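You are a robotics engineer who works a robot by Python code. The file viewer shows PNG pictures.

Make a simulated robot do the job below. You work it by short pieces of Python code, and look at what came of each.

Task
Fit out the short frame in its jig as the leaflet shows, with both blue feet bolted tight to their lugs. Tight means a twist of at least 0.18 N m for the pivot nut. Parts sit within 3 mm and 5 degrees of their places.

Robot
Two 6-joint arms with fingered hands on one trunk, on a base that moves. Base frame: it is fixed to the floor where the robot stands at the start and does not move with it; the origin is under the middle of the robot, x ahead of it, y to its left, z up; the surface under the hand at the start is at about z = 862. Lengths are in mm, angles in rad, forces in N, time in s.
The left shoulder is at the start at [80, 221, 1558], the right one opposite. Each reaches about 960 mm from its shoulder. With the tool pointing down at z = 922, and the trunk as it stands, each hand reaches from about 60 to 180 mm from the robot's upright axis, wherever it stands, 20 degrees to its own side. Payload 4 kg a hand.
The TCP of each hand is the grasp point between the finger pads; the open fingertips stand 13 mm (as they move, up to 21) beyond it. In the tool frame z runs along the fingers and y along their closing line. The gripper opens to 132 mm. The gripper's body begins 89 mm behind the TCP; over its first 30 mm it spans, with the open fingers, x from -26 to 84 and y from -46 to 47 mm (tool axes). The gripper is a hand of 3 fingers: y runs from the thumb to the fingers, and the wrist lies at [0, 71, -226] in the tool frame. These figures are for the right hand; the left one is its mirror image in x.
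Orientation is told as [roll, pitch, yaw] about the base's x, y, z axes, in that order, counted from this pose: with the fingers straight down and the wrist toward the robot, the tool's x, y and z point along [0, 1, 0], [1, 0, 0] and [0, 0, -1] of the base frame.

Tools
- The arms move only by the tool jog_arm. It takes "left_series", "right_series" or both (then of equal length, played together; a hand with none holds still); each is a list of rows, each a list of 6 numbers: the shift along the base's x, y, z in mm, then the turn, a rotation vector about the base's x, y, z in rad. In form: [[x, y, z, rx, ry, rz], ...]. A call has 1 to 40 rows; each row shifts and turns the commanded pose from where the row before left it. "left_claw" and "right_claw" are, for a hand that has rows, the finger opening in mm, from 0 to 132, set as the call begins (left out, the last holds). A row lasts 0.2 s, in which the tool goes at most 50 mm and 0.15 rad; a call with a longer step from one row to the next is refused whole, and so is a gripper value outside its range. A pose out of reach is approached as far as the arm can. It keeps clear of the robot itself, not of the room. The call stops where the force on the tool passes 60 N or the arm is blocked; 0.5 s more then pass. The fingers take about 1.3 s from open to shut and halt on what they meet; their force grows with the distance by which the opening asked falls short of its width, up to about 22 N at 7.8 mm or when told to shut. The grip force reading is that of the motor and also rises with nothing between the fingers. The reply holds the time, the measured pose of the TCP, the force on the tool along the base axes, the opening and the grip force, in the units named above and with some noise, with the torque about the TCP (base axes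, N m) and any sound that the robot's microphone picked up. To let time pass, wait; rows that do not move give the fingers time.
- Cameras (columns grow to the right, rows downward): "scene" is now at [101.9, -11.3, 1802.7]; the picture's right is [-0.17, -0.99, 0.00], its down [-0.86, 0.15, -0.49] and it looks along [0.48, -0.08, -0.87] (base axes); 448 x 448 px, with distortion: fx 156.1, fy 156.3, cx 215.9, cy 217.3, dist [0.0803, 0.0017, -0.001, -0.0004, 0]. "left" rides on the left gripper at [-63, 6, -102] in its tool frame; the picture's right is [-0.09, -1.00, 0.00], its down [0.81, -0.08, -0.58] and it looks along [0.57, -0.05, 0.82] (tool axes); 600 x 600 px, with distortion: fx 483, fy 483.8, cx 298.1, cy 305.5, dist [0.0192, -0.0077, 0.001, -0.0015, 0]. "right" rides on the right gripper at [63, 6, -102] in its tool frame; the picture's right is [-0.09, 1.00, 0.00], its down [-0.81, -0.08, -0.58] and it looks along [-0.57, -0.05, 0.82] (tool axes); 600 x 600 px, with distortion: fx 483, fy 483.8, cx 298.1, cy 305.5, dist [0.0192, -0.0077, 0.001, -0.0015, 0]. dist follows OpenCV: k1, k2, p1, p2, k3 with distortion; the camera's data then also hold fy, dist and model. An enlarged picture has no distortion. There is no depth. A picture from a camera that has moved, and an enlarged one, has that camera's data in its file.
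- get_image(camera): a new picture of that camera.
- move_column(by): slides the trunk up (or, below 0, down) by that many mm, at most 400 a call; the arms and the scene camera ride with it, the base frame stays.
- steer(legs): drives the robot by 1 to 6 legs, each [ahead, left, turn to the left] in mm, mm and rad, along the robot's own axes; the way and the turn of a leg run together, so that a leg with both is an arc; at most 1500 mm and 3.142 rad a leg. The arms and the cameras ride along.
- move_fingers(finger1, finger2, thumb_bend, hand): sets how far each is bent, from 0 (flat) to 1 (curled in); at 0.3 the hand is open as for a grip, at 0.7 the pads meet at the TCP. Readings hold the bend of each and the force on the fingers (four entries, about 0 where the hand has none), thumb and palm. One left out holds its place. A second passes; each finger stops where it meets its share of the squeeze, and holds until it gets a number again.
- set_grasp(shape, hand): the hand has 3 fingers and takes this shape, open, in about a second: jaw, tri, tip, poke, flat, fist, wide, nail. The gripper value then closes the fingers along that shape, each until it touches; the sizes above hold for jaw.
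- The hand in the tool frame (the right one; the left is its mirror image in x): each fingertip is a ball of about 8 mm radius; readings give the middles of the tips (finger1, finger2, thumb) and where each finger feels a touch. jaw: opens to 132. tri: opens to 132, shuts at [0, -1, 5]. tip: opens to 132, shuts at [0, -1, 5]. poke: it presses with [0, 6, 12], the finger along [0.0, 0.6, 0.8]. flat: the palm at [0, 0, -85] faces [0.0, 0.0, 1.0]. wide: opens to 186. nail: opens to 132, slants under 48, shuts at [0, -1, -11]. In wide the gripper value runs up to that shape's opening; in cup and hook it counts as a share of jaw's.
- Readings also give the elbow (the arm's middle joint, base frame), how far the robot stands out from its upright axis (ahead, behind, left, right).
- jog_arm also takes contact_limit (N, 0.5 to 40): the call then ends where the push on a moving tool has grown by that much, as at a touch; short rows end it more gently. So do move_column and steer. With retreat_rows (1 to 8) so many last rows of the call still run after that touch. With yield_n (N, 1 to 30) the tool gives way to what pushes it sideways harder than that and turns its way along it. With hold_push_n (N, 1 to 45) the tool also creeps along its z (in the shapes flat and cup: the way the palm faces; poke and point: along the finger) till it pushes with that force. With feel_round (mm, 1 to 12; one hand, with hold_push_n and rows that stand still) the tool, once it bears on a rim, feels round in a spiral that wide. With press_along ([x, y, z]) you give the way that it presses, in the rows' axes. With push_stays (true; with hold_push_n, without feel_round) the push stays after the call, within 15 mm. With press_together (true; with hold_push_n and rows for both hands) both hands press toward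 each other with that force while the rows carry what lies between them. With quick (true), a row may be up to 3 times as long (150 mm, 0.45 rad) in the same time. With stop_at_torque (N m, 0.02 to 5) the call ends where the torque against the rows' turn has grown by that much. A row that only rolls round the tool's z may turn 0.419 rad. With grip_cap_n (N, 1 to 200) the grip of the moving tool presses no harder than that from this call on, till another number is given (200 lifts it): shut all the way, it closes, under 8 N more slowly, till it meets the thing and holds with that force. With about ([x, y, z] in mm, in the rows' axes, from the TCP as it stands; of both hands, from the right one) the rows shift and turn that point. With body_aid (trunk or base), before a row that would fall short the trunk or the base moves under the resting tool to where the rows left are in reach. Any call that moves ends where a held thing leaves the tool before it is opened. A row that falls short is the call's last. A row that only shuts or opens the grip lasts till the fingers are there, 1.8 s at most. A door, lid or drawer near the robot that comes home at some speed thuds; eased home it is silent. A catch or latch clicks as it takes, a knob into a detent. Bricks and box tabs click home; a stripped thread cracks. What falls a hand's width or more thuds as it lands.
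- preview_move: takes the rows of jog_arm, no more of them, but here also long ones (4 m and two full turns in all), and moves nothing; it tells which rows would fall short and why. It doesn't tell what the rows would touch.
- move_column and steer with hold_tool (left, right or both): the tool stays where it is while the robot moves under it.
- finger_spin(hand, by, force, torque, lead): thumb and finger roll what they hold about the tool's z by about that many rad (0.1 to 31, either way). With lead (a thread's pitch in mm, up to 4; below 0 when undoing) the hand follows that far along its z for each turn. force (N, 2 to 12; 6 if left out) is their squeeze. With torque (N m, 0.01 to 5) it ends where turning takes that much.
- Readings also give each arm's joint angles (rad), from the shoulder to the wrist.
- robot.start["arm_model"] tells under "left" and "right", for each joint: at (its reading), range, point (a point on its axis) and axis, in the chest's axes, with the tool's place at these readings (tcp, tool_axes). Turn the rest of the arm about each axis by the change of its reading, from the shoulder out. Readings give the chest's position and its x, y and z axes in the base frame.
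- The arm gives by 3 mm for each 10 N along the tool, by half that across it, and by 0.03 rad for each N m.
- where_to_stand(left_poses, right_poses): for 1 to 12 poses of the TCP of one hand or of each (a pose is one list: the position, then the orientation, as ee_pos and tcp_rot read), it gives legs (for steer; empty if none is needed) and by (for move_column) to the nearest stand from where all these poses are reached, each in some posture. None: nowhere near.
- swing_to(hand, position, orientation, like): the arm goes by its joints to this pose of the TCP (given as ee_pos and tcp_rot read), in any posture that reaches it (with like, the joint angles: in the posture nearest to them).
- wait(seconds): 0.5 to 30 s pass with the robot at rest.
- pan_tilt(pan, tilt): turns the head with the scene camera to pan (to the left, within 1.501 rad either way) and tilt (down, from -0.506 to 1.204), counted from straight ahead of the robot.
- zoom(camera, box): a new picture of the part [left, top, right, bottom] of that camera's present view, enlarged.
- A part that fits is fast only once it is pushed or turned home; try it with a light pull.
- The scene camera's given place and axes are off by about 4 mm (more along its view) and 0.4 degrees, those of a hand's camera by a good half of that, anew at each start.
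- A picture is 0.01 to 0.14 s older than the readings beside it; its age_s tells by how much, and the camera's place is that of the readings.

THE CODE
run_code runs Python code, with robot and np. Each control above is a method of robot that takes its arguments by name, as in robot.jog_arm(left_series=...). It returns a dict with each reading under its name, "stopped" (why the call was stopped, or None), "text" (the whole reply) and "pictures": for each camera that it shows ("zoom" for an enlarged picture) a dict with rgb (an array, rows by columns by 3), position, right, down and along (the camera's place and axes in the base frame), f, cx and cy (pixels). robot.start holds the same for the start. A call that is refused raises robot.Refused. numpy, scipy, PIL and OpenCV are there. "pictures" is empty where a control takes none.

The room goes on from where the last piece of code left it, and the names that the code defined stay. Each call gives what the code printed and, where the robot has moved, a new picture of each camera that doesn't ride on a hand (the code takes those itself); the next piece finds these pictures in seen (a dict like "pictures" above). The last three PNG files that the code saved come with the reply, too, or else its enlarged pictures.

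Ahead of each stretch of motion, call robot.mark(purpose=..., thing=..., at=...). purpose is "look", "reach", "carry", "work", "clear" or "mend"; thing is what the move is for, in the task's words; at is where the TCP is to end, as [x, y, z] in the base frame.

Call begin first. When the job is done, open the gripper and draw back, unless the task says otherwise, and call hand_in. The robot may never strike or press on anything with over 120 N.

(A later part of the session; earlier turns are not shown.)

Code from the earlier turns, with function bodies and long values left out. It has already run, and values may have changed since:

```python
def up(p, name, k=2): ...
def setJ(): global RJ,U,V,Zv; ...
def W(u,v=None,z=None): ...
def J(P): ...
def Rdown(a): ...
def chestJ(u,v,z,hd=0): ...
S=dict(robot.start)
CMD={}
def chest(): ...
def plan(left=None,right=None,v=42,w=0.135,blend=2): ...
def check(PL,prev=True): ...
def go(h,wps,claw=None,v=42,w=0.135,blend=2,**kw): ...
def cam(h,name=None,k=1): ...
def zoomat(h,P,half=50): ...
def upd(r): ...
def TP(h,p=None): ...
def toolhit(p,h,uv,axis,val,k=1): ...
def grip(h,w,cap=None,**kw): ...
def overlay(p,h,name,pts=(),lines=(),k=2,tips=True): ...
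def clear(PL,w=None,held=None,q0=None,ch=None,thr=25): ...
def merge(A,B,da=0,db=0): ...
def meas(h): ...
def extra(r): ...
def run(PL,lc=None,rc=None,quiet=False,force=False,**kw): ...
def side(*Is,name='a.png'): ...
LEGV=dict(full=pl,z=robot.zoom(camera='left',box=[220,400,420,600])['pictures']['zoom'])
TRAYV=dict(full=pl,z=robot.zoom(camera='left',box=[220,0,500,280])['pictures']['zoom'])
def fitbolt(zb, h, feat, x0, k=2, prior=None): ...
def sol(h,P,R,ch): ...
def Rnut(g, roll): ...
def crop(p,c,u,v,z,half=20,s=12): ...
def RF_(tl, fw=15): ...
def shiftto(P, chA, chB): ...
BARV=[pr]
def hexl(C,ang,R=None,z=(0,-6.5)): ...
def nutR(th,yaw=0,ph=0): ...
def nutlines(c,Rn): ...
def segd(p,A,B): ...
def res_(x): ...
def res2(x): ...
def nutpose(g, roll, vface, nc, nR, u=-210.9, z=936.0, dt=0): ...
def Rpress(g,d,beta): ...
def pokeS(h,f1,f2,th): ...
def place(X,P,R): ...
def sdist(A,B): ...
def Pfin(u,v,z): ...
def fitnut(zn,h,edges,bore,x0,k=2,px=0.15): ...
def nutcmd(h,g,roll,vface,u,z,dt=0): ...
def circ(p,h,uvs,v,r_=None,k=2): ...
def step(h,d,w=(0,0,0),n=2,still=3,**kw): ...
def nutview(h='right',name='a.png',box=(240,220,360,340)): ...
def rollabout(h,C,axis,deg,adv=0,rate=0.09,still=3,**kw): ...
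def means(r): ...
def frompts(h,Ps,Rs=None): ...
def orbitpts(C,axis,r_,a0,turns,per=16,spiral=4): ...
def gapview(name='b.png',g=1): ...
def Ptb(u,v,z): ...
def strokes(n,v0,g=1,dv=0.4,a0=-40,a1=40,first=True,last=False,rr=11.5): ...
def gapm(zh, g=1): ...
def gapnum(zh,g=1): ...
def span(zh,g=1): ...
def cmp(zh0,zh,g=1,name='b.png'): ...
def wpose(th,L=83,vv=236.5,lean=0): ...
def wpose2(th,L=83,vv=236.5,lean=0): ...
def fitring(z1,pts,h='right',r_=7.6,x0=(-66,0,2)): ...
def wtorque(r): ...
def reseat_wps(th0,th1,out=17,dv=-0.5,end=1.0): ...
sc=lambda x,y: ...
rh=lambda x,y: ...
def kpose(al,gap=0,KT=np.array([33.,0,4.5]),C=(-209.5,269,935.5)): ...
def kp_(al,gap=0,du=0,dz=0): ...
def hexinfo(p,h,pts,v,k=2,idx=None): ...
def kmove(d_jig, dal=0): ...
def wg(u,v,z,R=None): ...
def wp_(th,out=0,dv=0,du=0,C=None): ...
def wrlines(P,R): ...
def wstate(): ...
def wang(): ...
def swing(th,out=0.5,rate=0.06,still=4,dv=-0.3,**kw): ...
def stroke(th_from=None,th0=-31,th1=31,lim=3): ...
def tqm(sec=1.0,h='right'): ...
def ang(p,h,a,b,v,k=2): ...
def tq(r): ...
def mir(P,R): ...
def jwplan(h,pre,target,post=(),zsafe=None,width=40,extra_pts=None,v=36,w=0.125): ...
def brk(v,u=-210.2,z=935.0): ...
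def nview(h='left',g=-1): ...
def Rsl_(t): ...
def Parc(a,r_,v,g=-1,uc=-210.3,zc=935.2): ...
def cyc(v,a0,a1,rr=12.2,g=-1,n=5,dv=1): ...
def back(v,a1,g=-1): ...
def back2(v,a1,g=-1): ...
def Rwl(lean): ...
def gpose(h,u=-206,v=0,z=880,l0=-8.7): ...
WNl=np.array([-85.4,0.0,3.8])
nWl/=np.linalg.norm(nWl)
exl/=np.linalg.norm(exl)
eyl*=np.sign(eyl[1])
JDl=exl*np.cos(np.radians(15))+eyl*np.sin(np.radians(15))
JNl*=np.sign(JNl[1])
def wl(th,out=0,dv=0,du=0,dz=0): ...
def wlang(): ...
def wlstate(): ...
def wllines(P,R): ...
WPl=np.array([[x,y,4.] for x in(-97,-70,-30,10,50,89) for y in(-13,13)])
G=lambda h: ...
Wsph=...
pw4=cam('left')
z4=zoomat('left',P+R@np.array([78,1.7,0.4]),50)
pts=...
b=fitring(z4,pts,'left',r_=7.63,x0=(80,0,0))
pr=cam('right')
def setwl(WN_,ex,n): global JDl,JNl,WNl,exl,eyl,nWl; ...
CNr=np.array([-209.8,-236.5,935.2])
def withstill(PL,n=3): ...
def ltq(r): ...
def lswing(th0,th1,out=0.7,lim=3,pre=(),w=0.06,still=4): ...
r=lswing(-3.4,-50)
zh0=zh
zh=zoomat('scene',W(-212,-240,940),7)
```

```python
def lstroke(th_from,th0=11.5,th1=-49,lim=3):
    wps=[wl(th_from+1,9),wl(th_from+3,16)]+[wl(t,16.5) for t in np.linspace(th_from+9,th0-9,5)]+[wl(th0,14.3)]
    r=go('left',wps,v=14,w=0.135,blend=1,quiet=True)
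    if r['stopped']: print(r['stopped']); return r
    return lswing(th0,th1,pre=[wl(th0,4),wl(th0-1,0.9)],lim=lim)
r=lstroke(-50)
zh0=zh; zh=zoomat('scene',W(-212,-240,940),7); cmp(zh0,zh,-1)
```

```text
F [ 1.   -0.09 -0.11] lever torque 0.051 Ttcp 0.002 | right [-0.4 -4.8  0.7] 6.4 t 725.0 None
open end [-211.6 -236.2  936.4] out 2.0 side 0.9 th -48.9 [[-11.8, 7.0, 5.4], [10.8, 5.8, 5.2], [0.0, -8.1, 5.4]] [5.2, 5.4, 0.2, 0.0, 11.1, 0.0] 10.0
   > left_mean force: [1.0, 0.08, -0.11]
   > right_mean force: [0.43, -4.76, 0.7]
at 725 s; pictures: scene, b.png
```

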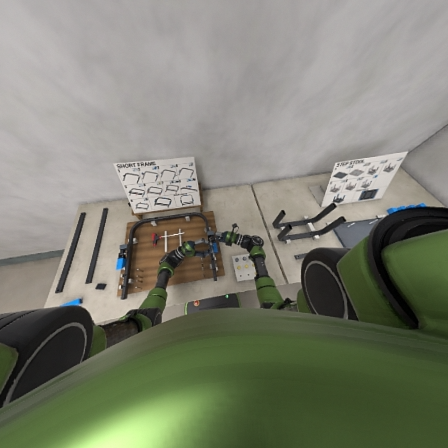

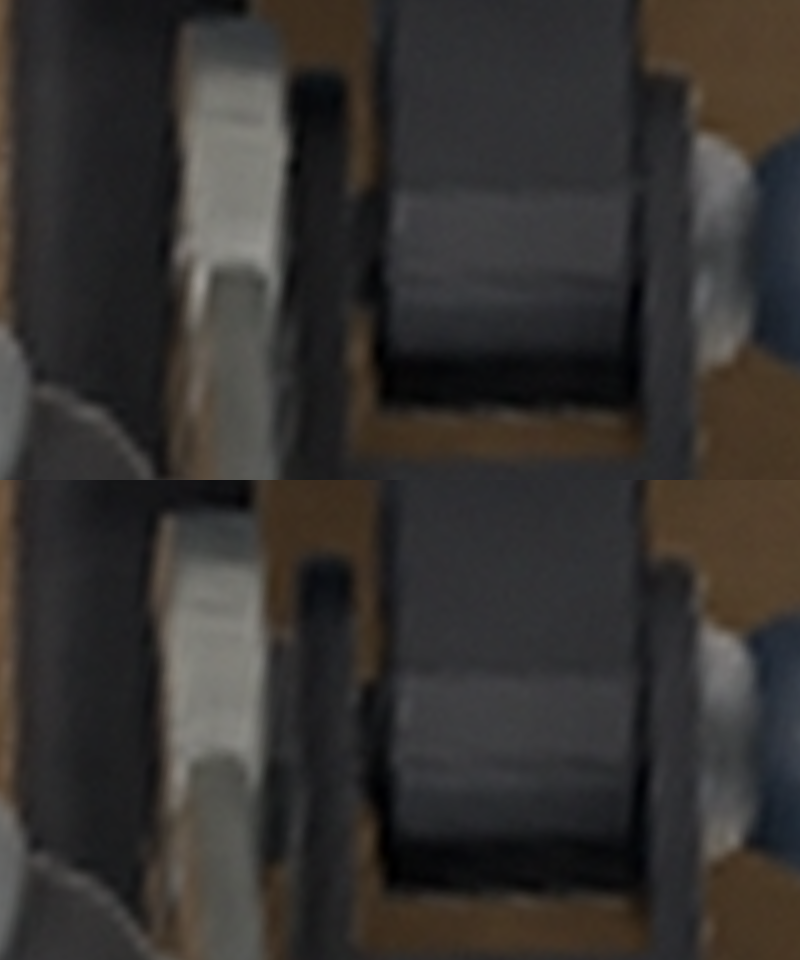

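```python
pw5=cam('left'); P,R=TP('left')
z5=zoomat('left',P+R@np.array([78,1.7,0.4]),50); side(pw5,z5,name='c.png'); print(S['left_fingertips'])
```

```text
[[-12.4, 11.9, 5.3], [12.0, 12.1, 4.9], [0.3, -14.0, 4.1]]
at 725 s; pictures: c.png
```

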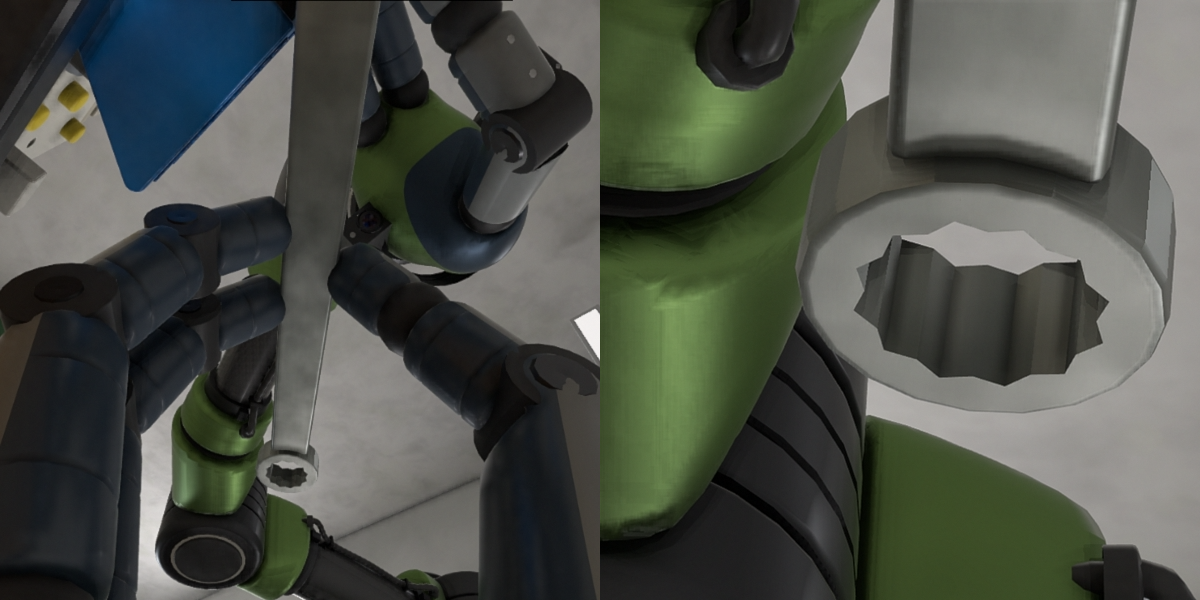

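```python
pts=[(293,235),(355,221),(423,231),(480,261),(510,302),(504,343),(467,376),(405,386),(337,377),(282,348),(253,309),(256,269)]
b=fitring(z5,pts,'left',r_=7.63,x0=(80,0,0)); print(b[0],b[1][:3],b[2])
for uv in ((296,1),(378,1),(274,445),(308,448)): print(toolhit(pw5,'left',uv,2,3.3,1))
for p_,uvs in ((pw4,((294,1),(378,1))),(pw5,((296,1),(378,1)))):
    print([toolhit(p_,'left',uv,2,3.3,1).round(1) for uv in uvs])
print(z4['f'],z4['cx'],z4['cy'],z5['cx'],z5['cy'])
```

```text
10.06698448229167 [77.85 -0.38  0.08] [-0.01 -0.09  1.  ]
[-60.51   8.35   3.3 ]
[-61.89  -6.9    3.3 ]
[66.55  4.75  3.3 ]
[67.01 -6.84  3.3 ]
[array([-60.5,   8.7,   3.3]), array([-61.9,  -6.9,   3.3])]
[array([-60.5,   8.4,   3.3]), array([-61.9,  -6.9,   3.3])]
2903.1 450.1 -707.0 450.1 -707.0
at 725 s; pictures: none, as the robot has not moved
```

```python
CNr[1]=-237.4
r=lswing(-49,-55,lim=3,still=3)
if not r['stopped']:
    wps=[wl(-52,1.5),wl(-51.5,9),wl(-49,16)]+[wl(t,16.5) for t in np.linspace(-44,0,5)]+[wl(9,14.3)]
    r=go('left',wps,v=14,w=0.135,blend=1,quiet=True)
    if not r['stopped']:
        r=run(withstill(plan(left=[wl(9,4),wl(8.5,0.9)],v=4,w=0.06,blend=0.5),2),quiet=True,contact_limit=2.5)
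        ltq(r); wlstate()
zh0=zh; zh=zoomat('scene',W(-212,-240,940),7); cmp(zh0,zh,-1)
```

```text
F [0.86 0.18 0.53] lever torque 0.081 Ttcp -0.008 | right [-0.5 -5.7  0.7] 4.8 t 726.8 None
open end [-210.4 -235.5  936.2] out 1.1 side -0.1 th -54.7 [[-12.7, 5.6, 4.1], [10.4, 6.4, 4.6], [0.2, -7.6, 4.5]] [4.9, 5.5, 0.0, 0.1, 11.3, 0.0] 9.9
   > left_mean force: [0.82, 0.33, 0.53]
   > right_mean force: [0.52, -5.71, 0.71]
F [0.02 0.71 1.2 ] lever torque -0.021 Ttcp -0.026 | right [-0.6 -6.2 -0.8] 6.4 t 731.6 stopped in row 3 (left hand): the force on the tool changed by as much as was asked; the commanded pose now lies on the row's line, as far along as the tool got
open end [-204.9 -239.5  944.4] out 10.4 side -0.8 th 8.9 [[-12.6, 5.8, 5.0], [11.3, 5.9, 4.9], [0.3, -7.3, 3.4]] [5.2, 5.5, 0.1, 0.0, 10.9, 0.1] 9.9
at 732 s; pictures: scene, b.png
```

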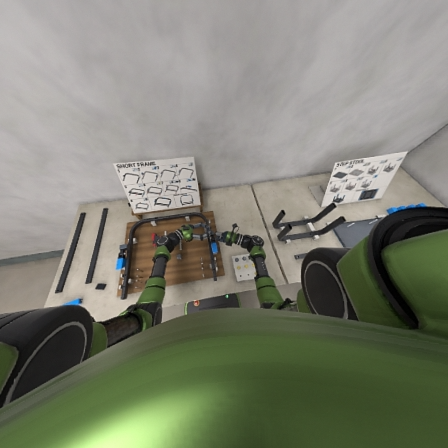

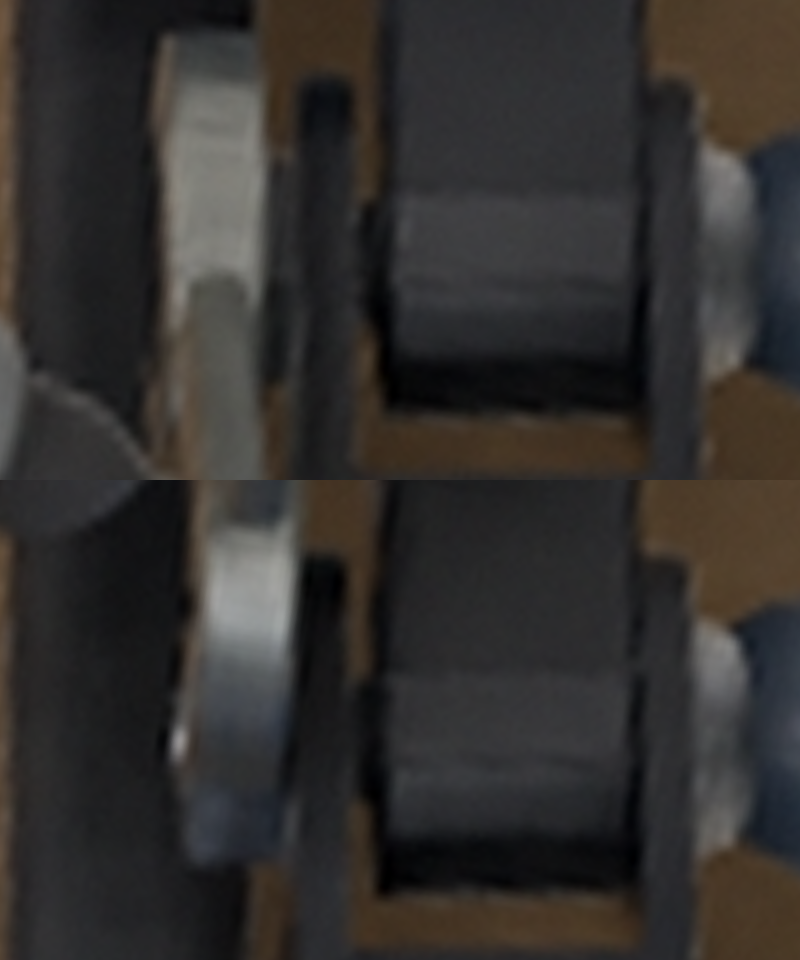

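```python
CNr=np.array([-210.6,-236.9,935.4])
print(J(CMD['left'][0]),J(meas('left')[0]),J(wl(9,11.3)[0]))
r=run(withstill(plan(left=[wl(9,11.5),wl(9,4),wl(8.5,0.9)],v=3,w=0.06,blend=0.5),2),quiet=True,contact_limit=2.5)
ltq(r); wlstate()
zh0=zh; zh=zoomat('scene',W(-212,-240,940),7); cmp(zh0,zh,-1)
```

```text
[-191.38 -234.8  1030.1 ] [-191.38 -234.8  1030.1 ] [-191.62 -232.6  1029.87]
F [-0.02 -0.14 -0.79] lever torque 0.010 Ttcp 0.063 | right [-0.4 -4.1  0.2] 2.8 t 734.5 None
open end [-209.5 -232.9  935.1] out 0.2 side -1.1 th 8.9 [[-12.4, 7.1, 5.3], [10.9, 5.5, 4.9], [-0.7, -8.0, 4.4]] [5.2, 5.5, 0.1, 0.1, 10.8, 0.0] 9.9
at 734 s; pictures: scene, b.png
```

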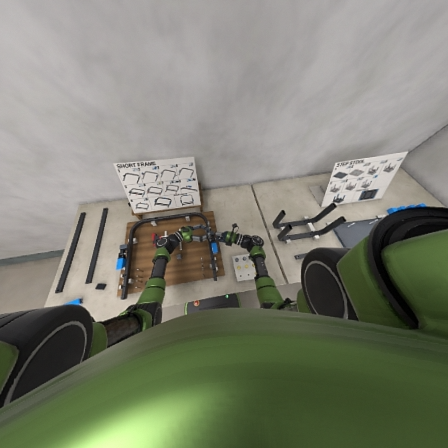

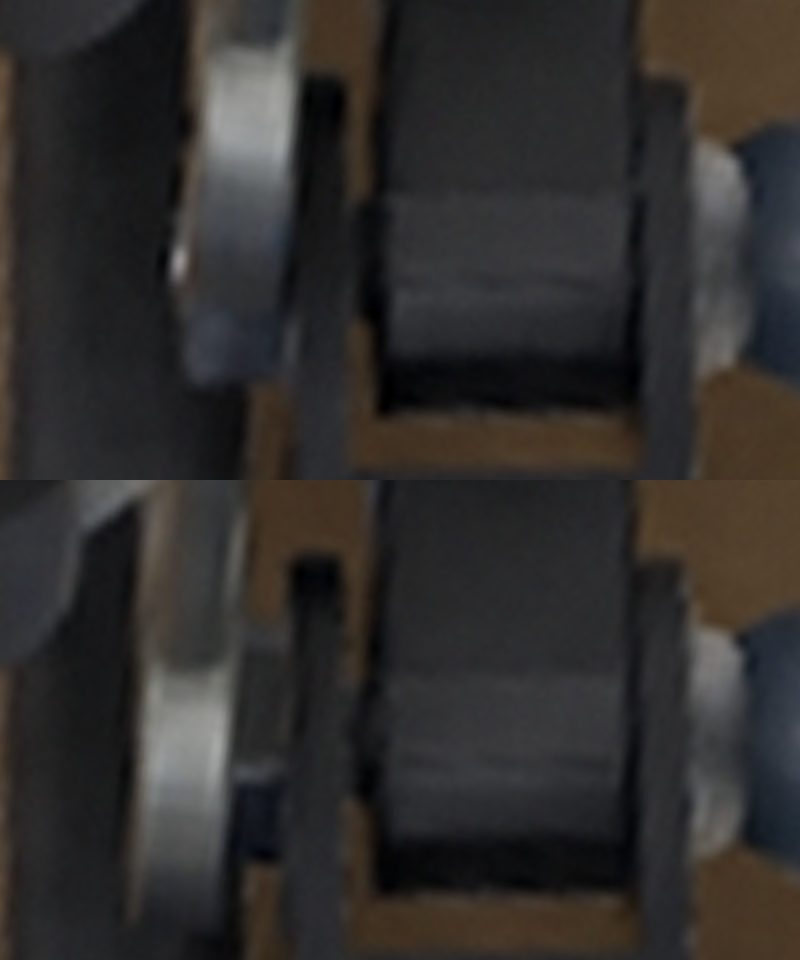

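```python
r=step('left',[0,-3.3,0],n=2,still=2); wlstate()
Pm,Rm=meas('left'); print(J(Pm),J(CMD['left'][0]))
zh0=zh; zh=zoomat('scene',W(-212,-240,940),7); cmp(zh0,zh,-1)
```

```text
left meanF [-0.05  0.11 -0.85] fingers [5.3, 5.4, 0.0, 0.1, 10.8, 0.0] T [0.03 0.02 0.  ]
right meanF [-0.87 -4.68  0.55] fingers [0.0, 4.6, 0.0, 0.0, 0.0, 0.0] T [-0.15  0.03  0.07]
  t 736.7 None
open end [-209.8 -239.1  935.2] out 0.1 side -0.8 th 8.9 [[-12.1, 7.0, 4.8], [11.4, 6.4, 5.1], [-0.1, -8.5, 4.2]] [5.3, 5.4, 0.0, 0.1, 10.8, 0.0] 9.9
[-195.08 -235.24 1019.97] [-196.06 -233.94 1019.89]
at 737 s; pictures: scene, b.png
```

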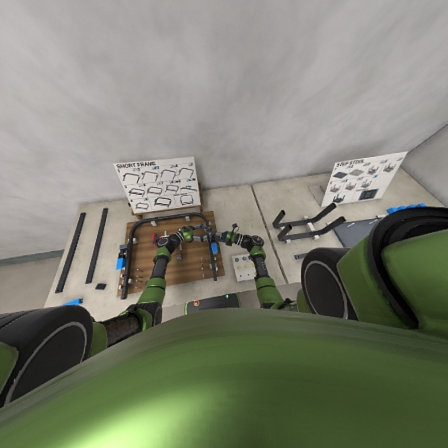

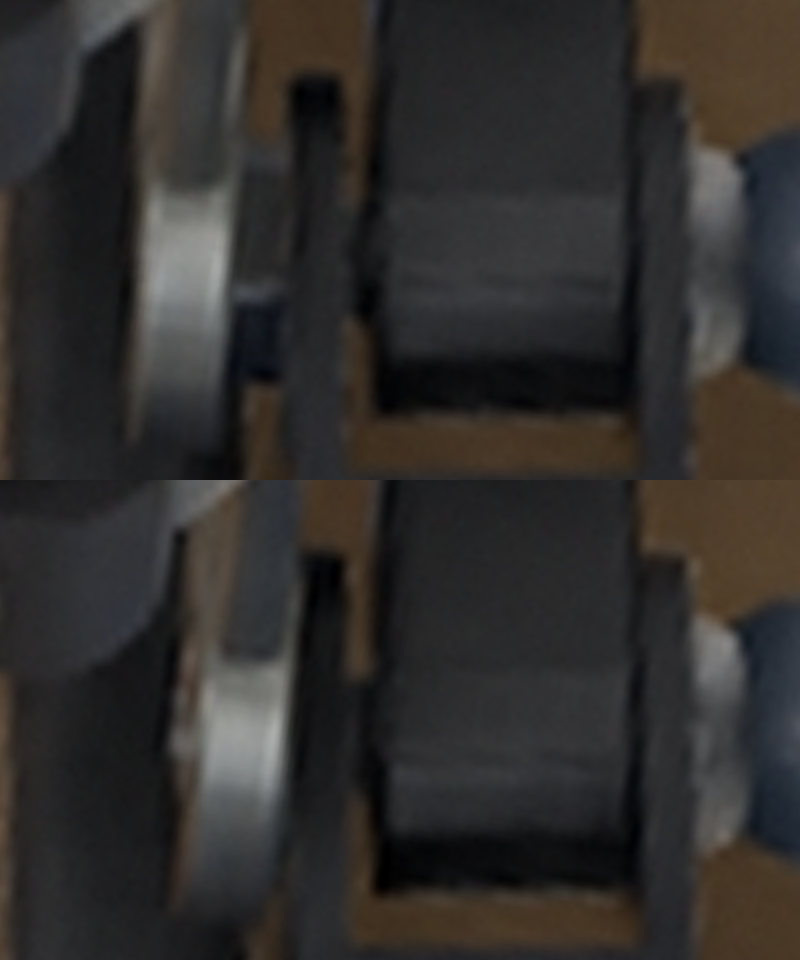

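```python
Pc,Rc=CMD['left']; N=J(Pc+Rc@(WNl+JDl*0.9)); print(N); CNr[1]=N[1]+0.2
r=lswing(8.5,-24,lim=4,w=0.05,still=5)
zh0=zh; zh=zoomat('scene',W(-212,-240,940),7); cmp(zh0,zh,-1)
```

```text
[-210.42 -238.39  934.87]
F [ 1.58 -0.22  2.33] lever torque 0.204 Ttcp 0.018 | right [-0.3 -4.2  0.5] 1.7 t 740.7 None
open end [-210.6 -237.   936.3] out 0.8 side -0.2 th -24.0 [[-11.7, 6.0, 4.4], [11.3, 5.7, 3.9], [0.8, -8.4, 4.9]] [4.8, 5.4, 0.1, 0.0, 12.3, 0.0] 9.7
   > left_mean force: [1.59, 0.06, 2.33]
   > right_mean force: [0.41, -4.24, 0.52]
at 741 s; pictures: scene, b.png
```

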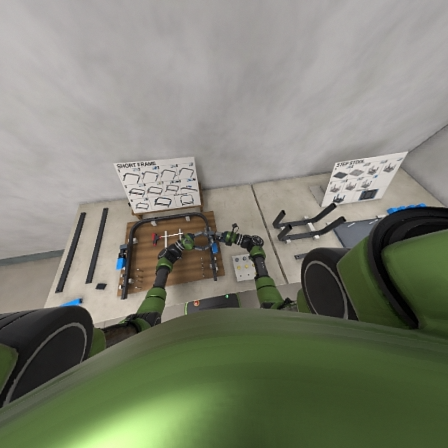

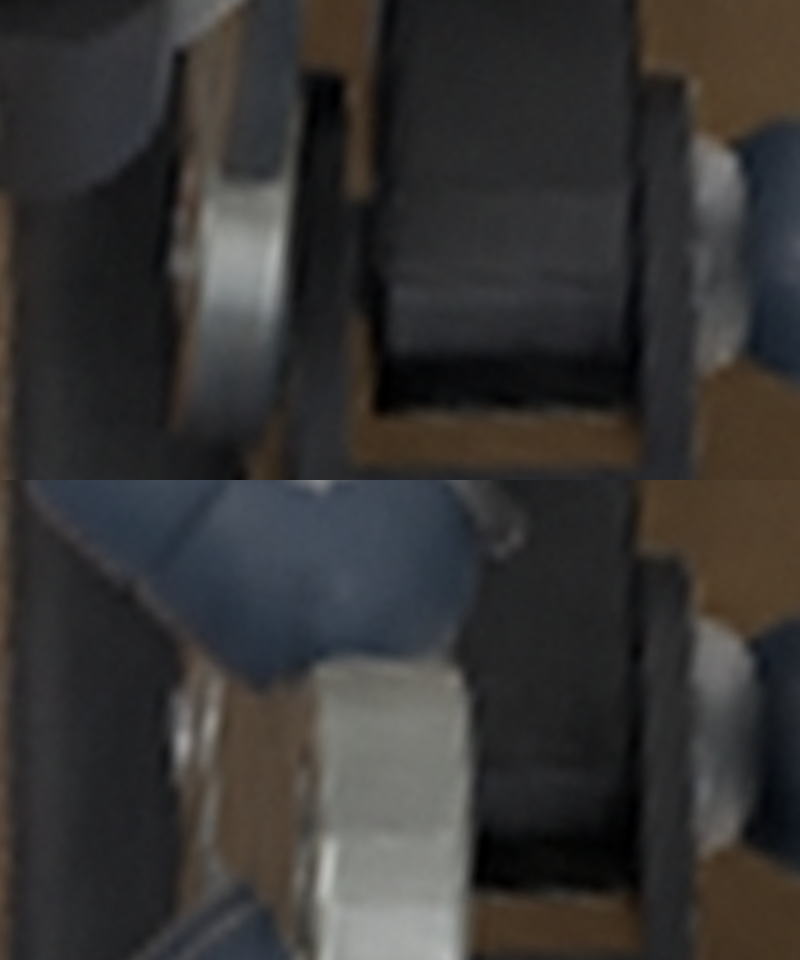

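```python
r=lswing(-24,-39,lim=2.5,w=0.05,still=5,out=1.0)
zh0=zh; zh=zoomat('scene',W(-235,-245,940),16); up(zh,'b.png',2)
```

```text
F [ 1.15 -0.1   3.15] lever torque 0.246 Ttcp 0.008 | right [-0.1 -4.8  0.4] 6.3 t 743.5 None
open end [-211.3 -236.8  935.6] out 0.5 side 0.6 th -39.0 [[-12.1, 6.7, 3.8], [10.9, 5.6, 4.0], [0.1, -8.3, 5.2]] [5.0, 4.8, 0.1, 0.0, 12.3, 0.1] 10.0
   > left_mean force: [1.15, 0.1, 3.15]
   > right_mean force: [0.69, -4.75, 0.4]
at 744 s; pictures: scene, b.png
```

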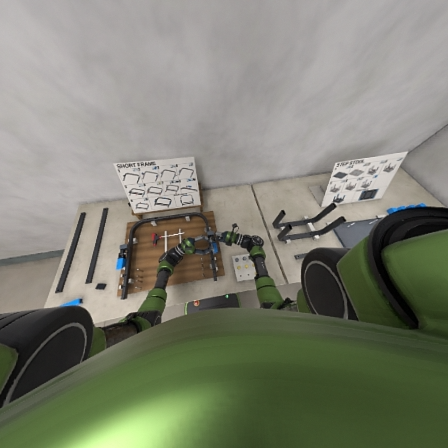

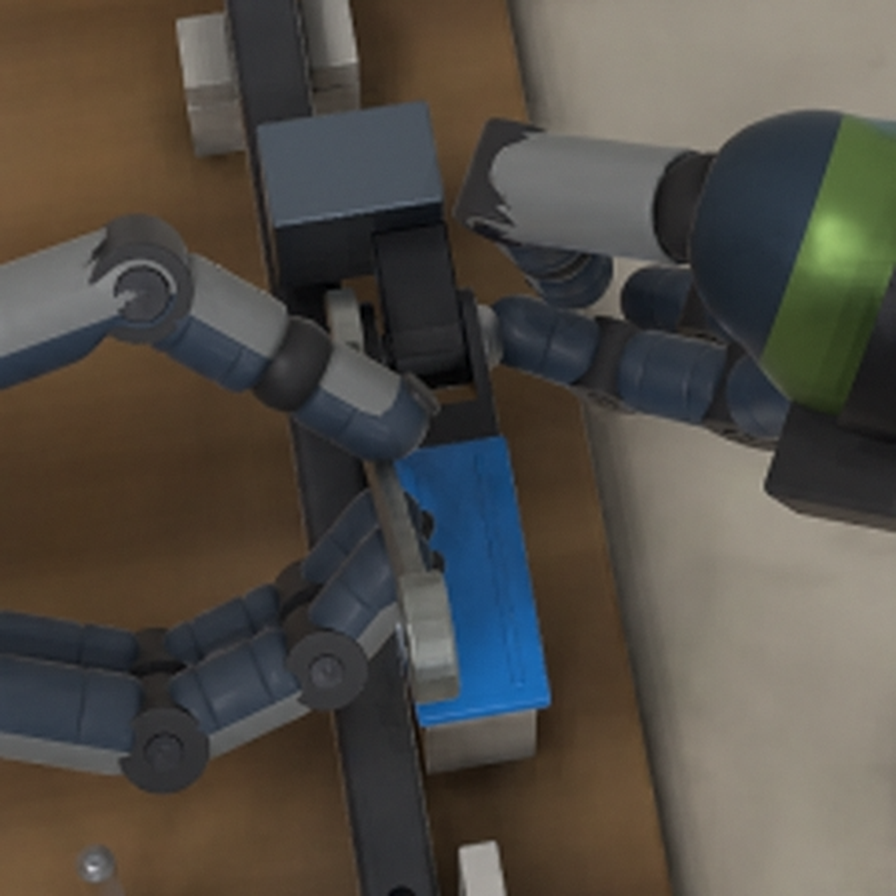

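```python
G=lambda h:gpose(h,u=-205.3,v=0.8,z=881.0)
PLw=jwplan('left',[wl(-35.5,1.5),wl(-35,9),wl(-35,22),wl(-35,42,dv=14)],(*G(45),[-0.08,-0.02,1.58,0.03,-1.98,0.07]),post=[G(25),G(12),G(5)],width=14,extra_pts=WPl,v=34)
Pr,Rr=CMD['right']
PLr=jwplan('right',[(Pr+RJ@np.array([0,-18,2]),Rr),(Pr+RJ@np.array([-10,-50,30]),Rr)],(W(-380,-400,1030),Rdown(-90),[0.1,-0.3,1.7,-1.2,1.5,-1.4]),width=132)
PL=merge(PLw,PLr); check(PL); clear(PL,w={'left':12,'right':100},held={'left':Wsph})
print([ (J(P+R@WNl).round(0)) for P,R in zip(PLw['left'][1][::2],PLw['left'][2][::2])])
print([ (J(P+R@np.array([78,1,4.5])).round(0)) for P,R in zip(PLw['left'][1][::2],PLw['left'][2][::2])])
print([J(P).round(0) for P in PLr['right'][1][::2]])
```

```text
left 31 rows ok
right 13 rows ok
left 31 rows; end q [-0.08  0.06  1.39  0.04 -1.98  0.07] min margin 0.02@29 max err 0.000 dq 0.14
right 31 rows; end q [ 0.3  -0.51  2.28 -2.43  1.91 -1.66] min margin 0.09@12 max err 0.000 dq 0.10
every row is in reach
left fingertips at the last pose, as now bent (base frame): [[696.0, -167.0, 883.0], [692.0, -143.0, 883.0], [669.0, -159.0, 879.0]]
right fingertips at the last pose, as now bent (base frame): [[604.0, -652.0, 1025.0], [574.0, -617.0, 1024.0], [583.0, -601.0, 1046.0]]
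left near: {'table': (17, 31), 'board': (5, 31), 'legR': (3, 0), 'boxR': (4, 9), 'lugR': (-5, 1), 'pinsR': (-5, 15), 'tools': (-14, 30), 'footR': (5, 0), 'earR': (-10, 1), 'restR': (18, 0)}
right near: {'lugR': (18, 0), 'footR': (22, 0), 'earR': (12, 0), 'restR': (22, 0)}
arm-arm min 31 at row 0 of 31
[array([-211., -238.,  936.]), array([-219., -234.,  958.]), array([-222., -222.,  965.]), array([-212., -218.,  957.]), array([-199., -212.,  953.]), array([-188., -206.,  948.]), array([-172., -200.,  953.]), array([-150., -194.,  966.]), array([-126., -190.,  986.]), array([-108., -184., 1002.]), array([-103., -176., 1005.]), array([-107., -165.,  998.]), array([-121., -150.,  982.]), array([-150., -128.,  956.]), array([-185., -100.,  931.]), array([-203.,  -84.,  891.])]
[array([-315., -239., 1063.]), array([-313., -235., 1091.]), array([-331., -233., 1086.]), array([-342., -237., 1054.]), array([-345., -233., 1021.]), array([-346., -221.,  987.]), array([-335., -203.,  961.]), array([-311., -180.,  943.]), array([-278., -155.,  937.]), array([-245., -126.,  934.]), array([-219.,  -91.,  929.]), array([-201.,  -53.,  926.]), array([-190.,  -14.,  924.]), array([-192.,   25.,  920.]), array([-200.,   62.,  919.]), array([-203.,   79.,  892.])]
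[array([-196., -263.,  967.]), array([-202., -298.,  984.]), array([-219., -312., 1007.]), array([-243., -321., 1017.]), array([-273., -341., 1024.]), array([-316., -369., 1028.]), array([-370., -396., 1030.])]
at 744 s; pictures: scene
```

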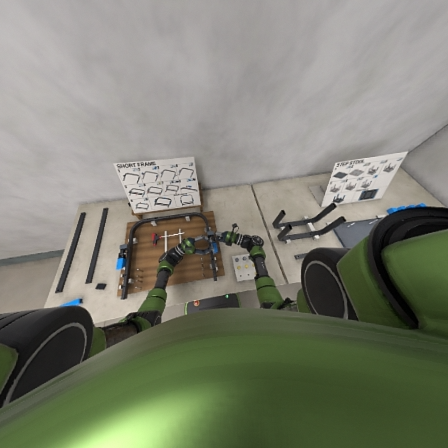

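```python
for c2 in (chestJ(-643,-196,1570),chestJ(-635,-60,1570),chestJ(-620,90,1570),chestJ(-620,90,1480)):
    print([ (a,sol('right',W(-382,-400,z),Rdown(a),c2)[:1]) for a,z in ((-90,960),(-120,960),(-150,960))])
PLw=jwplan('left',[wl(-35.5,1.5),wl(-35,9),wl(-33,22),wl(-22,44,dv=16)],(*G(45),[-0.08,-0.02,1.58,0.03,-1.98,0.07]),post=[G(25),G(12),G(5)],width=14,extra_pts=WPl,v=34,zsafe=945)
clear(PLw,w={'left':12},held={'left':Wsph})
print([ (J(P+R@WNl).round(0)) for P,R in zip(PLw['left'][1][::2],PLw['left'][2][::2])])
print([ (J(P+R@np.array([78,1,4.5])).round(0)) for P,R in zip(PLw['left'][1][::2],PLw['left'][2][::2])])
print(type(BARV),type(TRAYV),type(LEGV),len(BARV))
```

```text
[(-90, [[0.28, -0.51, 2.07, -2.46, 1.75, -1.79, 'm0.26']]), (-120, [[0.29, -0.61, 2.13, -2.45, 1.38, -1.42, 'm0.41']]), (-150, [[0.15, -0.69, 2.16, -2.63, 0.96, -0.86, 'm0.23']])]
[(-90, []), (-120, [[0.9, -0.41, 2.01, -2.47, 1.84, -1.84, 'm0.17']]), (-150, [[0.92, -0.51, 2.07, -2.45, 1.49, -1.47, 'm0.41']])]
[(-90, []), (-120, []), (-150, [[1.25, -0.16, 1.82, -2.44, 1.76, -1.67, 'm0.24']])]
[(-90, []), (-120, []), (-150, [[1.25, -0.14, 2.06, -2.39, 1.96, -1.49, 'm0.04']])]
left 34 rows ok
left near: {'table': (17, 34), 'board': (5, 34), 'legR': (3, 0), 'boxR': (10, 7), 'lugR': (-5, 1), 'pinsR': (22, 16), 'tools': (-14, 33), 'footR': (5, 0), 'earR': (-10, 1), 'restR': (18, 0)}
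arm-arm min 7 at row 5 of 34
[array([-211., -238.,  936.]), array([-216., -236.,  955.]), array([-211., -221.,  978.]), array([-192., -215.,  976.]), array([-176., -207.,  972.]), array([-161., -197.,  967.]), array([-150., -187.,  961.]), array([-138., -177.,  960.]), array([-117., -170.,  973.]), array([ -94., -164.,  993.]), array([ -74., -159., 1014.]), array([ -65., -154., 1025.]), array([ -65., -148., 1027.]), array([ -81., -139., 1011.]), array([-114., -126.,  979.]), array([-158., -108.,  946.]), array([-198.,  -87.,  917.]), array([-203.,  -84.,  881.])]
[array([-315., -239., 1063.]), array([-304., -237., 1092.]), array([-281., -226., 1126.]), array([-288., -236., 1107.]), array([-294., -238., 1080.]), array([-299., -233., 1047.]), array([-303., -219., 1010.]), array([-299., -198.,  978.]), array([-280., -174.,  960.]), array([-252., -148.,  953.]), array([-220., -119.,  952.]), array([-193.,  -85.,  951.]), array([-172.,  -50.,  952.]), array([-164.,  -14.,  948.]), array([-172.,   21.,  937.]), array([-188.,   51.,  926.]), array([-201.,   76.,  916.]), array([-204.,   79.,  882.])]
<class 'list'> <class 'dict'> <class 'dict'> 1
at 744 s; pictures: scene
```

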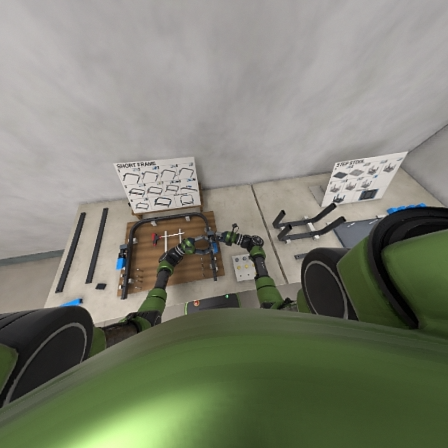

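```python
PLr=plan(right=[(Pr+RJ@np.array([0,-18,2]),Rr),(W(-260,-370,1030),Rr)],v=22,blend=1.5)
PL=merge(PLw,PLr); check(PL)
robot.mark(purpose='carry',thing='wrench back to its rails',at=[float(x) for x in G(0)[0]])
r=run(PL); wlstate()
pw6=cam('left'); P,R=TP('left'); z6=zoomat('left',P+R@np.array([78,1.7,0.4]),50); side(pw6,z6,name='c.png')
```

```text
left 34 rows; end q [-0.08  0.06  1.39  0.04 -1.98  0.07] min margin 0.02@32 max err 0.000 dq 0.20
right 34 rows; end q [ 0.68 -0.35  1.72 -1.53  1.76 -1.9 ] min margin 0.25@8 max err 0.000 dq 0.07
every row is in reach
left fingertips at the last pose, as now bent (base frame): [[696.0, -167.0, 883.0], [692.0, -143.0, 883.0], [669.0, -160.0, 880.0]]
right fingertips at the last pose, as now bent (base frame): [[700.0, -575.0, 969.0], [681.0, -543.0, 997.0], [686.0, -555.0, 1022.0]]
left J [-204.01    1.01  884.79] err [ 1.29  0.21 -1.21] rot err [-0.17 -0.06 -0.39] F [-0.1  -1.71 -1.  ] T [-0.02  0.01  0.  ] w 11.3 g 12.0 [5.9, 5.6, 0.1, 0.1, 11.7, 0.0] q [-0.07  0.05  1.41  0.04 -1.98  0.07]
right J [-258.71 -368.48 1028.96] err [ 1.29  1.52 -1.04] rot err [ 0.04  0.06 -0.11] F [-0.25 -0.26  0.6 ] T [0.   0.   0.01] w 44.5 g 0.0 [0.1, 0.0, 0.1, 0.1, 0.0, 0.0] q [ 0.68 -0.35  1.73 -1.52  1.76 -1.9 ]
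 t 751.8 stopped: None
open end [-202.5  -84.3  880. ] out 147.1 side 44.0 th -24.1 [[-11.1, 7.8, 4.1], [12.5, 8.2, 3.9], [0.2, -6.8, 5.0]] [5.9, 5.6, 0.1, 0.1, 11.7, 0.0] 11.3
at 752 s; pictures: scene, c.png
```

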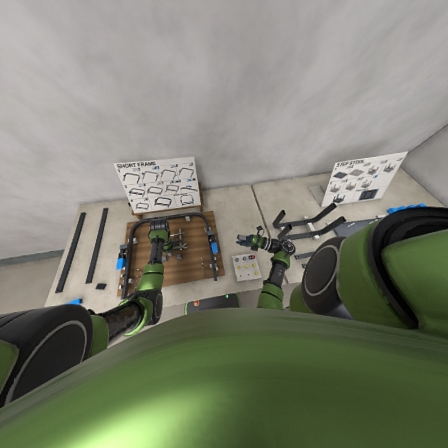

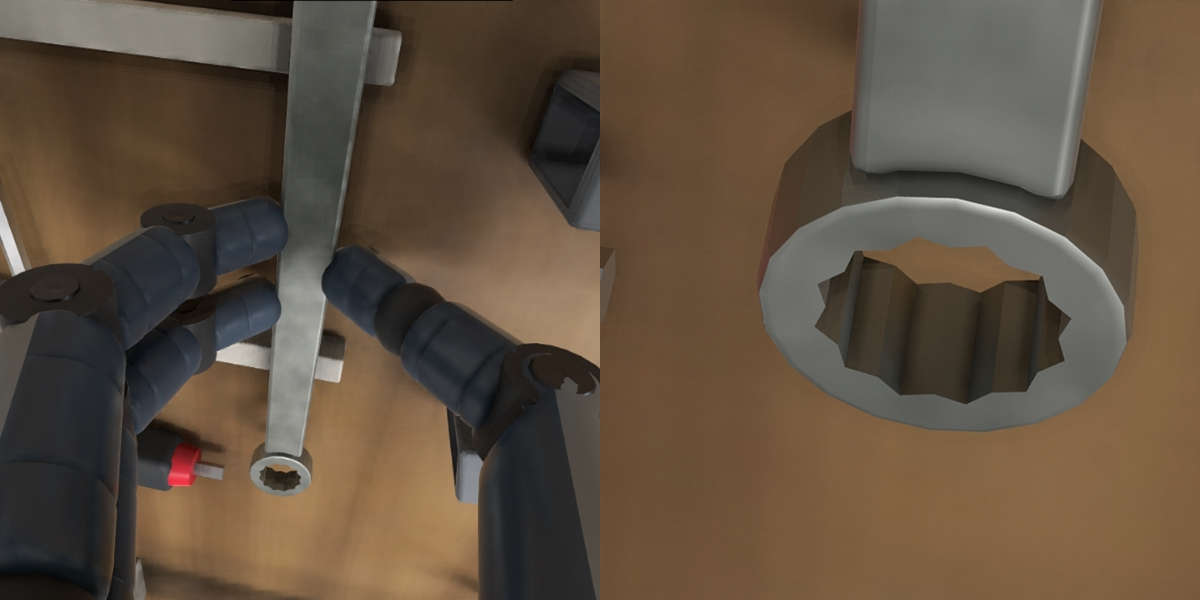

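```python
r=go('left',[G(-1.0)],v=3,blend=0.5,contact_limit=1.5)
r=grip('left',26)
ch2=chestJ(-620,90,1480)
for P,a in ((W(-74,445,862),-90),(W(-91,573,862),-90),(W(-74,445,1000),-90),(W(-322,0,930),-180),(W(-377,0,930),-180),(W(-377,0,1000),-180)):
    print(J(P),a,sol('left',P,Rdown(a),ch2))
print(sol('left',W(-97,159,1050),Rdown(-90),chest()),sol('left',W(-120,159,1030),Rdown(-90),chest()))
cam('left','l.png')
```

```text
left J [-205.82    1.4   881.12] err [-0.42 -0.01 -0.14] rot err [-0.03 -0.01  0.02] F [-0.74 -0.17 -0.8 ] T [-0.03  0.02 -0.04] w 10.4 g 11.3 [5.9, 4.9, 0.1, 0.0, 10.9, 0.1] q [-0.07  0.06  1.38  0.04 -1.98  0.07]
 t 753.2 stopped: stopped in row 3 (left hand): the force on the tool changed by as much as was asked; the commanded pose now lies on the row's line, as far along as the tool got
   > stopped in row 3 (left hand): the force on the tool changed by as much as was asked; the commanded pose now lies on the row's line, as far along as the tool got
left J [-207.17    0.87  881.21] err [-1.77 -0.55 -0.05] rot err [ 0.05 -0.06  0.02] F [-0.82  0.55  0.1 ] T [ 0.01 -0.02 -0.01] w 26.3 g 0.0 [0.0, 0.0, 0.1, 0.1, 0.0, 0.0] q [-0.07  0.06  1.39  0.04 -1.98  0.08]
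 t 755.2 stopped: None
   > left_mean force: [-0.16, 0.01, -0.17]
   > right_mean force: [0.06, 0.16, 0.09]
   tips [[-11.7, 21.8, 4.9], [12.5, 20.6, 4.9], [0.2, -21.8, 4.2]]
[-74. 445. 862.] -90 [[0.13, 0.26, 1.3, 2.45, 1.48, 1.47, 'm0.41'], [0.13, 0.26, 1.3, -0.69, -1.48, -1.67, 'm0.53']]
[-91. 573. 862.] -90 [[0.4, 0.31, 1.22, 2.48, 1.29, 1.28, 'm0.38'], [0.4, 0.31, 1.22, -0.66, -1.29, -1.86, 'm0.71']]
[ -74.  445. 1000.] -90 [[0.13, 0.29, 1.66, 2.43, 1.78, 1.22, 'm0.23'], [0.13, 0.29, 1.66, -0.71, -1.78, -1.92, 'm0.23']]
[-322.   -0.  930.] -180 [[-1.11, -0.09, 1.92, 2.52, 1.5, 1.05, 'm0.34'], [-1.11, -0.09, 1.92, -0.62, -1.5, -2.09, 'm0.51']]
[-377.    0.  930.] -180 [[-1.27, -0.14, 1.97, 2.48, 1.58, 1.17, 'm0.38'], [-1.27, -0.14, 1.97, -0.66, -1.58, -1.97, 'm0.42']]
[-377.    0. 1000.] -180 [[-1.27, -0.09, 2.13, 2.47, 1.75, 1.04, 'm0.26'], [-1.27, -0.09, 2.13, -0.67, -1.75, -2.1, 'm0.26']]
[[0.12, 0.27, 1.57, 2.44, 1.7, 1.29, 'm0.31'], [0.12, 0.27, 1.57, -0.7, -1.7, -1.85, 'm0.31']] [[0.13, 0.2, 1.61, 2.45, 1.67, 1.31, 'm0.34'], [0.13, 0.2, 1.61, -0.69, -1.67, -1.83, 'm0.34']]
at 755 s; pictures: scene, l.png
```

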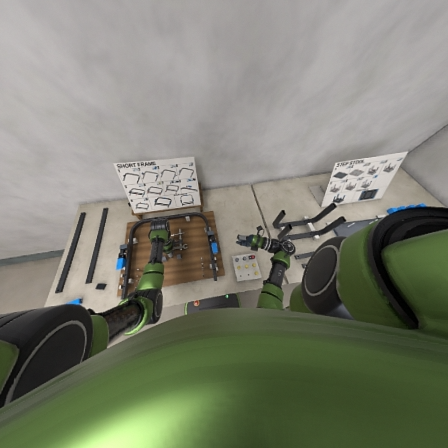

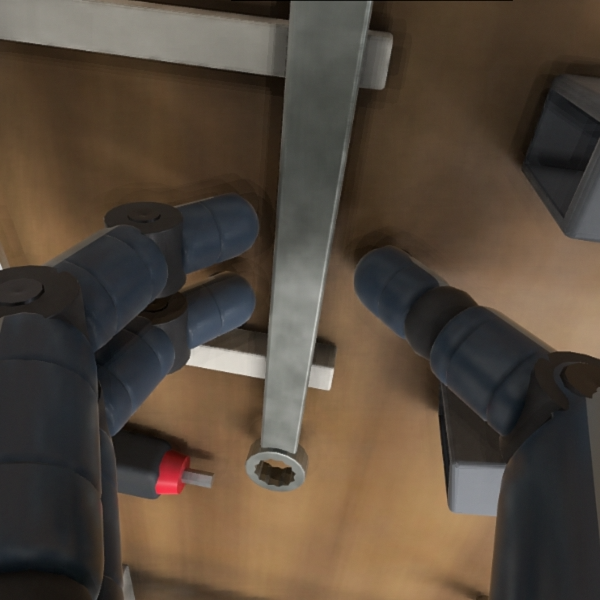

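```python
G=lambda h:gpose(h,u=-205.6,v=0.8,z=881.0)
PLt=jwplan('left',[G(12),G(25),G(45)],(W(-100,159,1050),Rdown(-90),[0.12,0.27,1.57,-0.7,-1.7,-1.85]),width=46)
check(PLt,prev=False); clear(PLt,w={'left':46}); print([J(P).round(0) for P in PLt['left'][1][::2]])
```

```text
left 17 rows ok
left 17 rows; end q [ 0.12  0.26  1.59 -0.7  -1.7  -1.85] min margin 0.02@1 max err 0.000 dq 0.15
left near: {'table': (11, 0), 'board': (0, 0), 'tools': (-10, 0)}
arm-arm min 255 at row 2 of 17
[array([-205.,    1.,  881.]), array([-202.,    1.,  920.]), array([-164.,    9.,  948.]), array([-132.,   20.,  968.]), array([-109.,   37.,  987.]), array([ -94.,   58., 1005.]), array([ -88.,   85., 1020.]), array([ -90.,  118., 1035.]), array([ -98.,  153., 1048.])]
at 755 s; pictures: scene
```

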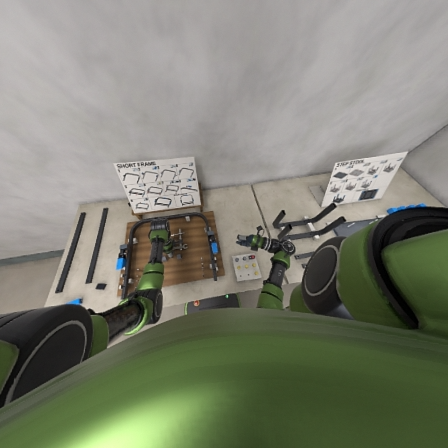

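```python
for a in (-150,-170,-180,160):
    print(a,sol('right',W(-405,-661,1060),Rdown(a),chest()))
for a in (-150,-180,160,135):
  for P in (W(-382,-375,885),W(-427,-466,885),W(-322,-230,940),W(-377,-230,940),W(-322,230,940),W(-377,230,940)):
    print(a,J(P)[:2],sol('right',P,Rdown(a),ch2)[-1:])
```

```text
-150 [[1.24, -0.2, 2.14, -2.38, 1.97, -1.45, 'm0.03'], [1.24, -0.2, 2.14, 0.76, -1.97, 1.69, 'm0.03']]
-170 [[1.24, -0.26, 2.2, -2.44, 1.75, -1.21, 'm0.26'], [1.24, -0.26, 2.2, 0.7, -1.75, 1.93, 'm0.26']]
-180 [[1.23, -0.3, 2.23, -2.49, 1.64, -1.08, 'm0.34'], [1.23, -0.3, 2.23, 0.65, -1.64, 2.07, 'm0.34']]
160 [[1.18, -0.36, 2.27, -2.65, 1.42, -0.77, 'm0.22'], [1.18, -0.36, 2.27, 0.5, -1.42, 2.37, 'm0.29']]
-150 [-382. -375.] [[1.22, -0.23, 1.92, 0.7, -1.78, 1.52, 'm0.23']]
-150 [-427. -466.] [[1.42, -0.02, 1.72, 0.69, -1.9, 1.37, 'm0.10']]
-150 [-322. -230.] [[0.69, -0.46, 2.25, 0.65, -1.52, 1.99, 'm0.32']]
-150 [-377. -230.] [[0.9, -0.58, 2.32, 0.69, -1.61, 1.8, 'm0.25']]
-150 [-322.  230.] [[-1.11, -0.04, 1.89, -0.38, -1.27, -2.56, 'm0.45']]
-150 [-377.  230.] [[-1.25, -0.09, 1.95, -0.46, -1.33, -2.43, 'm0.58']]
-180 [-382. -375.] [[1.21, -0.33, 2.0, 0.65, -1.42, 1.92, 'm0.57']]
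-180 [-427. -466.] [[1.43, -0.12, 1.82, 0.69, -1.58, 1.76, 'm0.43']]
-180 [-322. -230.] [[0.58, -0.55, 2.3, 0.39, -1.17, 2.52, 'm0.27']]
-180 [-377. -230.] [[0.79, -0.68, 2.36, 0.51, -1.2, 2.28, 'm0.20']]
-180 [-322.  230.] [[-1.17, 0.04, 1.81, -0.63, -1.54, -2.06, 'm0.46']]
-180 [-377.  230.] [[-1.31, -0.01, 1.87, -0.67, -1.63, -1.96, 'm0.38']]
160 [-382. -375.] [[1.15, -0.38, 2.04, 0.52, -1.19, 2.25, 'm0.53']]
160 [-427. -466.] [[1.4, -0.18, 1.88, 0.61, -1.35, 2.06, 'm0.46']]
160 [-322. -230.] []
160 [-377. -230.] [[0.63, -0.72, 2.38, 0.22, -0.99, 2.8, 'm0.19']]
160 [-322.  230.] [[-1.18, 0.1, 1.74, -0.71, -1.75, -1.78, 'm0.26']]
160 [-377.  230.] [[-1.31, 0.05, 1.79, -0.73, -1.84, -1.69, 'm0.17']]
135 [-382. -375.] [[1.04, -0.43, 2.07, 0.2, -0.97, 2.83, 'm0.17']]
135 [-427. -466.] [[1.33, -0.24, 1.93, 0.39, -1.1, 2.52, 'm0.48']]
135 [-322. -230.] [[0.28, -0.55, 2.3, -0.35, -1.15, -2.59, 'm0.26']]
135 [-377. -230.] [[0.39, -0.71, 2.37, -0.29, -1.02, -2.68, 'm0.19']]
135 [-322.  230.] [[-1.17, 0.18, 1.64, -0.72, -2.01, -1.44, 'm0.00']]
135 [-377.  230.] []
at 755 s; pictures: none, as the robot has not moved
```

```python
PLr=jwplan('right',[],(W(-405,-661,1060),Rdown(-170),[1.24,-0.26,2.2,-2.44,1.75,-1.21]),width=132)
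PL=merge(PLt,PLr); check(PL); clear(PL,w={'left':46,'right':100}); print([J(P).round(0) for P in PLr['right'][1][::2]])
```

```text
right 14 rows ok
left 17 rows; end q [ 0.12  0.26  1.59 -0.7  -1.7  -1.85] min margin 0.02@1 max err 0.000 dq 0.15
right 17 rows; end q [ 1.25 -0.26  2.2  -2.44  1.75 -1.21] min margin 0.25@1 max err 0.000 dq 0.08
every row is in reach
left fingertips at the last pose, as now bent (base frame): [[749.0, -7.0, 1045.0], [773.0, -3.0, 1045.0], [754.0, 37.0, 1046.0]]
right fingertips at the last pose, as now bent (base frame): [[533.0, -880.0, 1055.0], [564.0, -844.0, 1055.0], [580.0, -850.0, 1076.0]]
left near: {'table': (11, 0), 'board': (0, 0), 'tools': (-10, 0)}
right near: {'stool': (15, 7)}
arm-arm min 251 at row 0 of 17
[array([-259., -369., 1029.]), array([-252., -408., 1037.]), array([-252., -473., 1044.]), array([-268., -532., 1049.]), array([-297., -581., 1052.]), array([-335., -620., 1055.]), array([-378., -649., 1058.]), array([-405., -661., 1060.])]
at 755 s; pictures: scene
```

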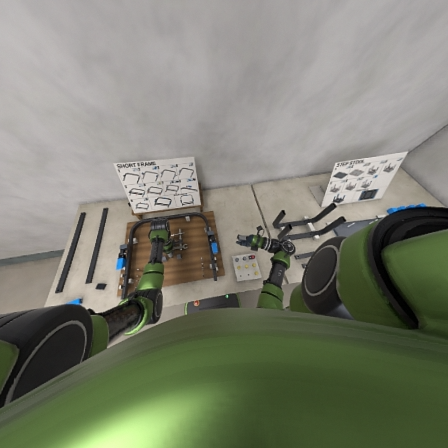

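```python
PLr=plan(right=[(W(-415,-655,1065),Rdown(-170))],v=30,w=0.1)
PL=merge(PLt,PLr); check(PL); clear(PL,w={'left':46,'right':60},thr=60)
robot.mark(purpose='reach',thing='first cross bar',at=[float(x) for x in W(-74,445,870)])
r=run(PL,lc=46,rc=30); print(S['right_shape'],S['right_fingertips'],S['left_shape'])
zf=zoomat('scene',W(-235,-245,940),18); up(zf,'b.png',2)
```

```text
left 17 rows; end q [ 0.12  0.26  1.59 -0.7  -1.7  -1.85] min margin 0.02@1 max err 0.000 dq 0.15
right 17 rows; end q [ 1.27 -0.28  2.23 -2.44  1.78 -1.23] min margin 0.20@8 max err 0.000 dq 0.08
every row is in reach
left fingertips at the last pose, as now bent (base frame): [[749.0, -7.0, 1045.0], [773.0, -3.0, 1045.0], [754.0, 37.0, 1046.0]]
right fingertips at the last pose, as now bent (base frame): [[522.0, -876.0, 1060.0], [552.0, -839.0, 1060.0], [569.0, -846.0, 1081.0]]
left near: {'table': (11, 0), 'board': (0, 0), 'tools': (-10, 0)}
right near: {}
arm-arm min 232 at row 7 of 17
left J [-101.4   156.89 1050.11] err [-1.4  -2.11  0.11] rot err [-0.09 -0.04 -0.17] F [ 0.04 -0.92  0.2 ] T [0.   0.   0.04] w 45.9 g 0.1 [0.0, 0.1, 0.0, 0.1, 0.0, 0.0] q [ 0.12  0.24  1.62 -0.7  -1.71 -1.86]
right J [-414.67 -654.84 1065.54] err [0.33 0.16 0.54] rot err [ 0.1  -0.2  -0.03] F [0.14 0.79 0.3 ] T [ 0.    0.01 -0.01] w 29.9 g 0.1 [0.0, 0.0, 0.0, 0.0, 0.0, 0.0] q [ 1.29 -0.28  2.24 -2.42  1.79 -1.23]
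 t 759.1 stopped: None
jaw [[12.2, 23.8, 5.4], [-11.5, 23.2, 4.7], [0.5, -24.9, 4.1]] jaw
at 759 s; pictures: scene, b.png
```

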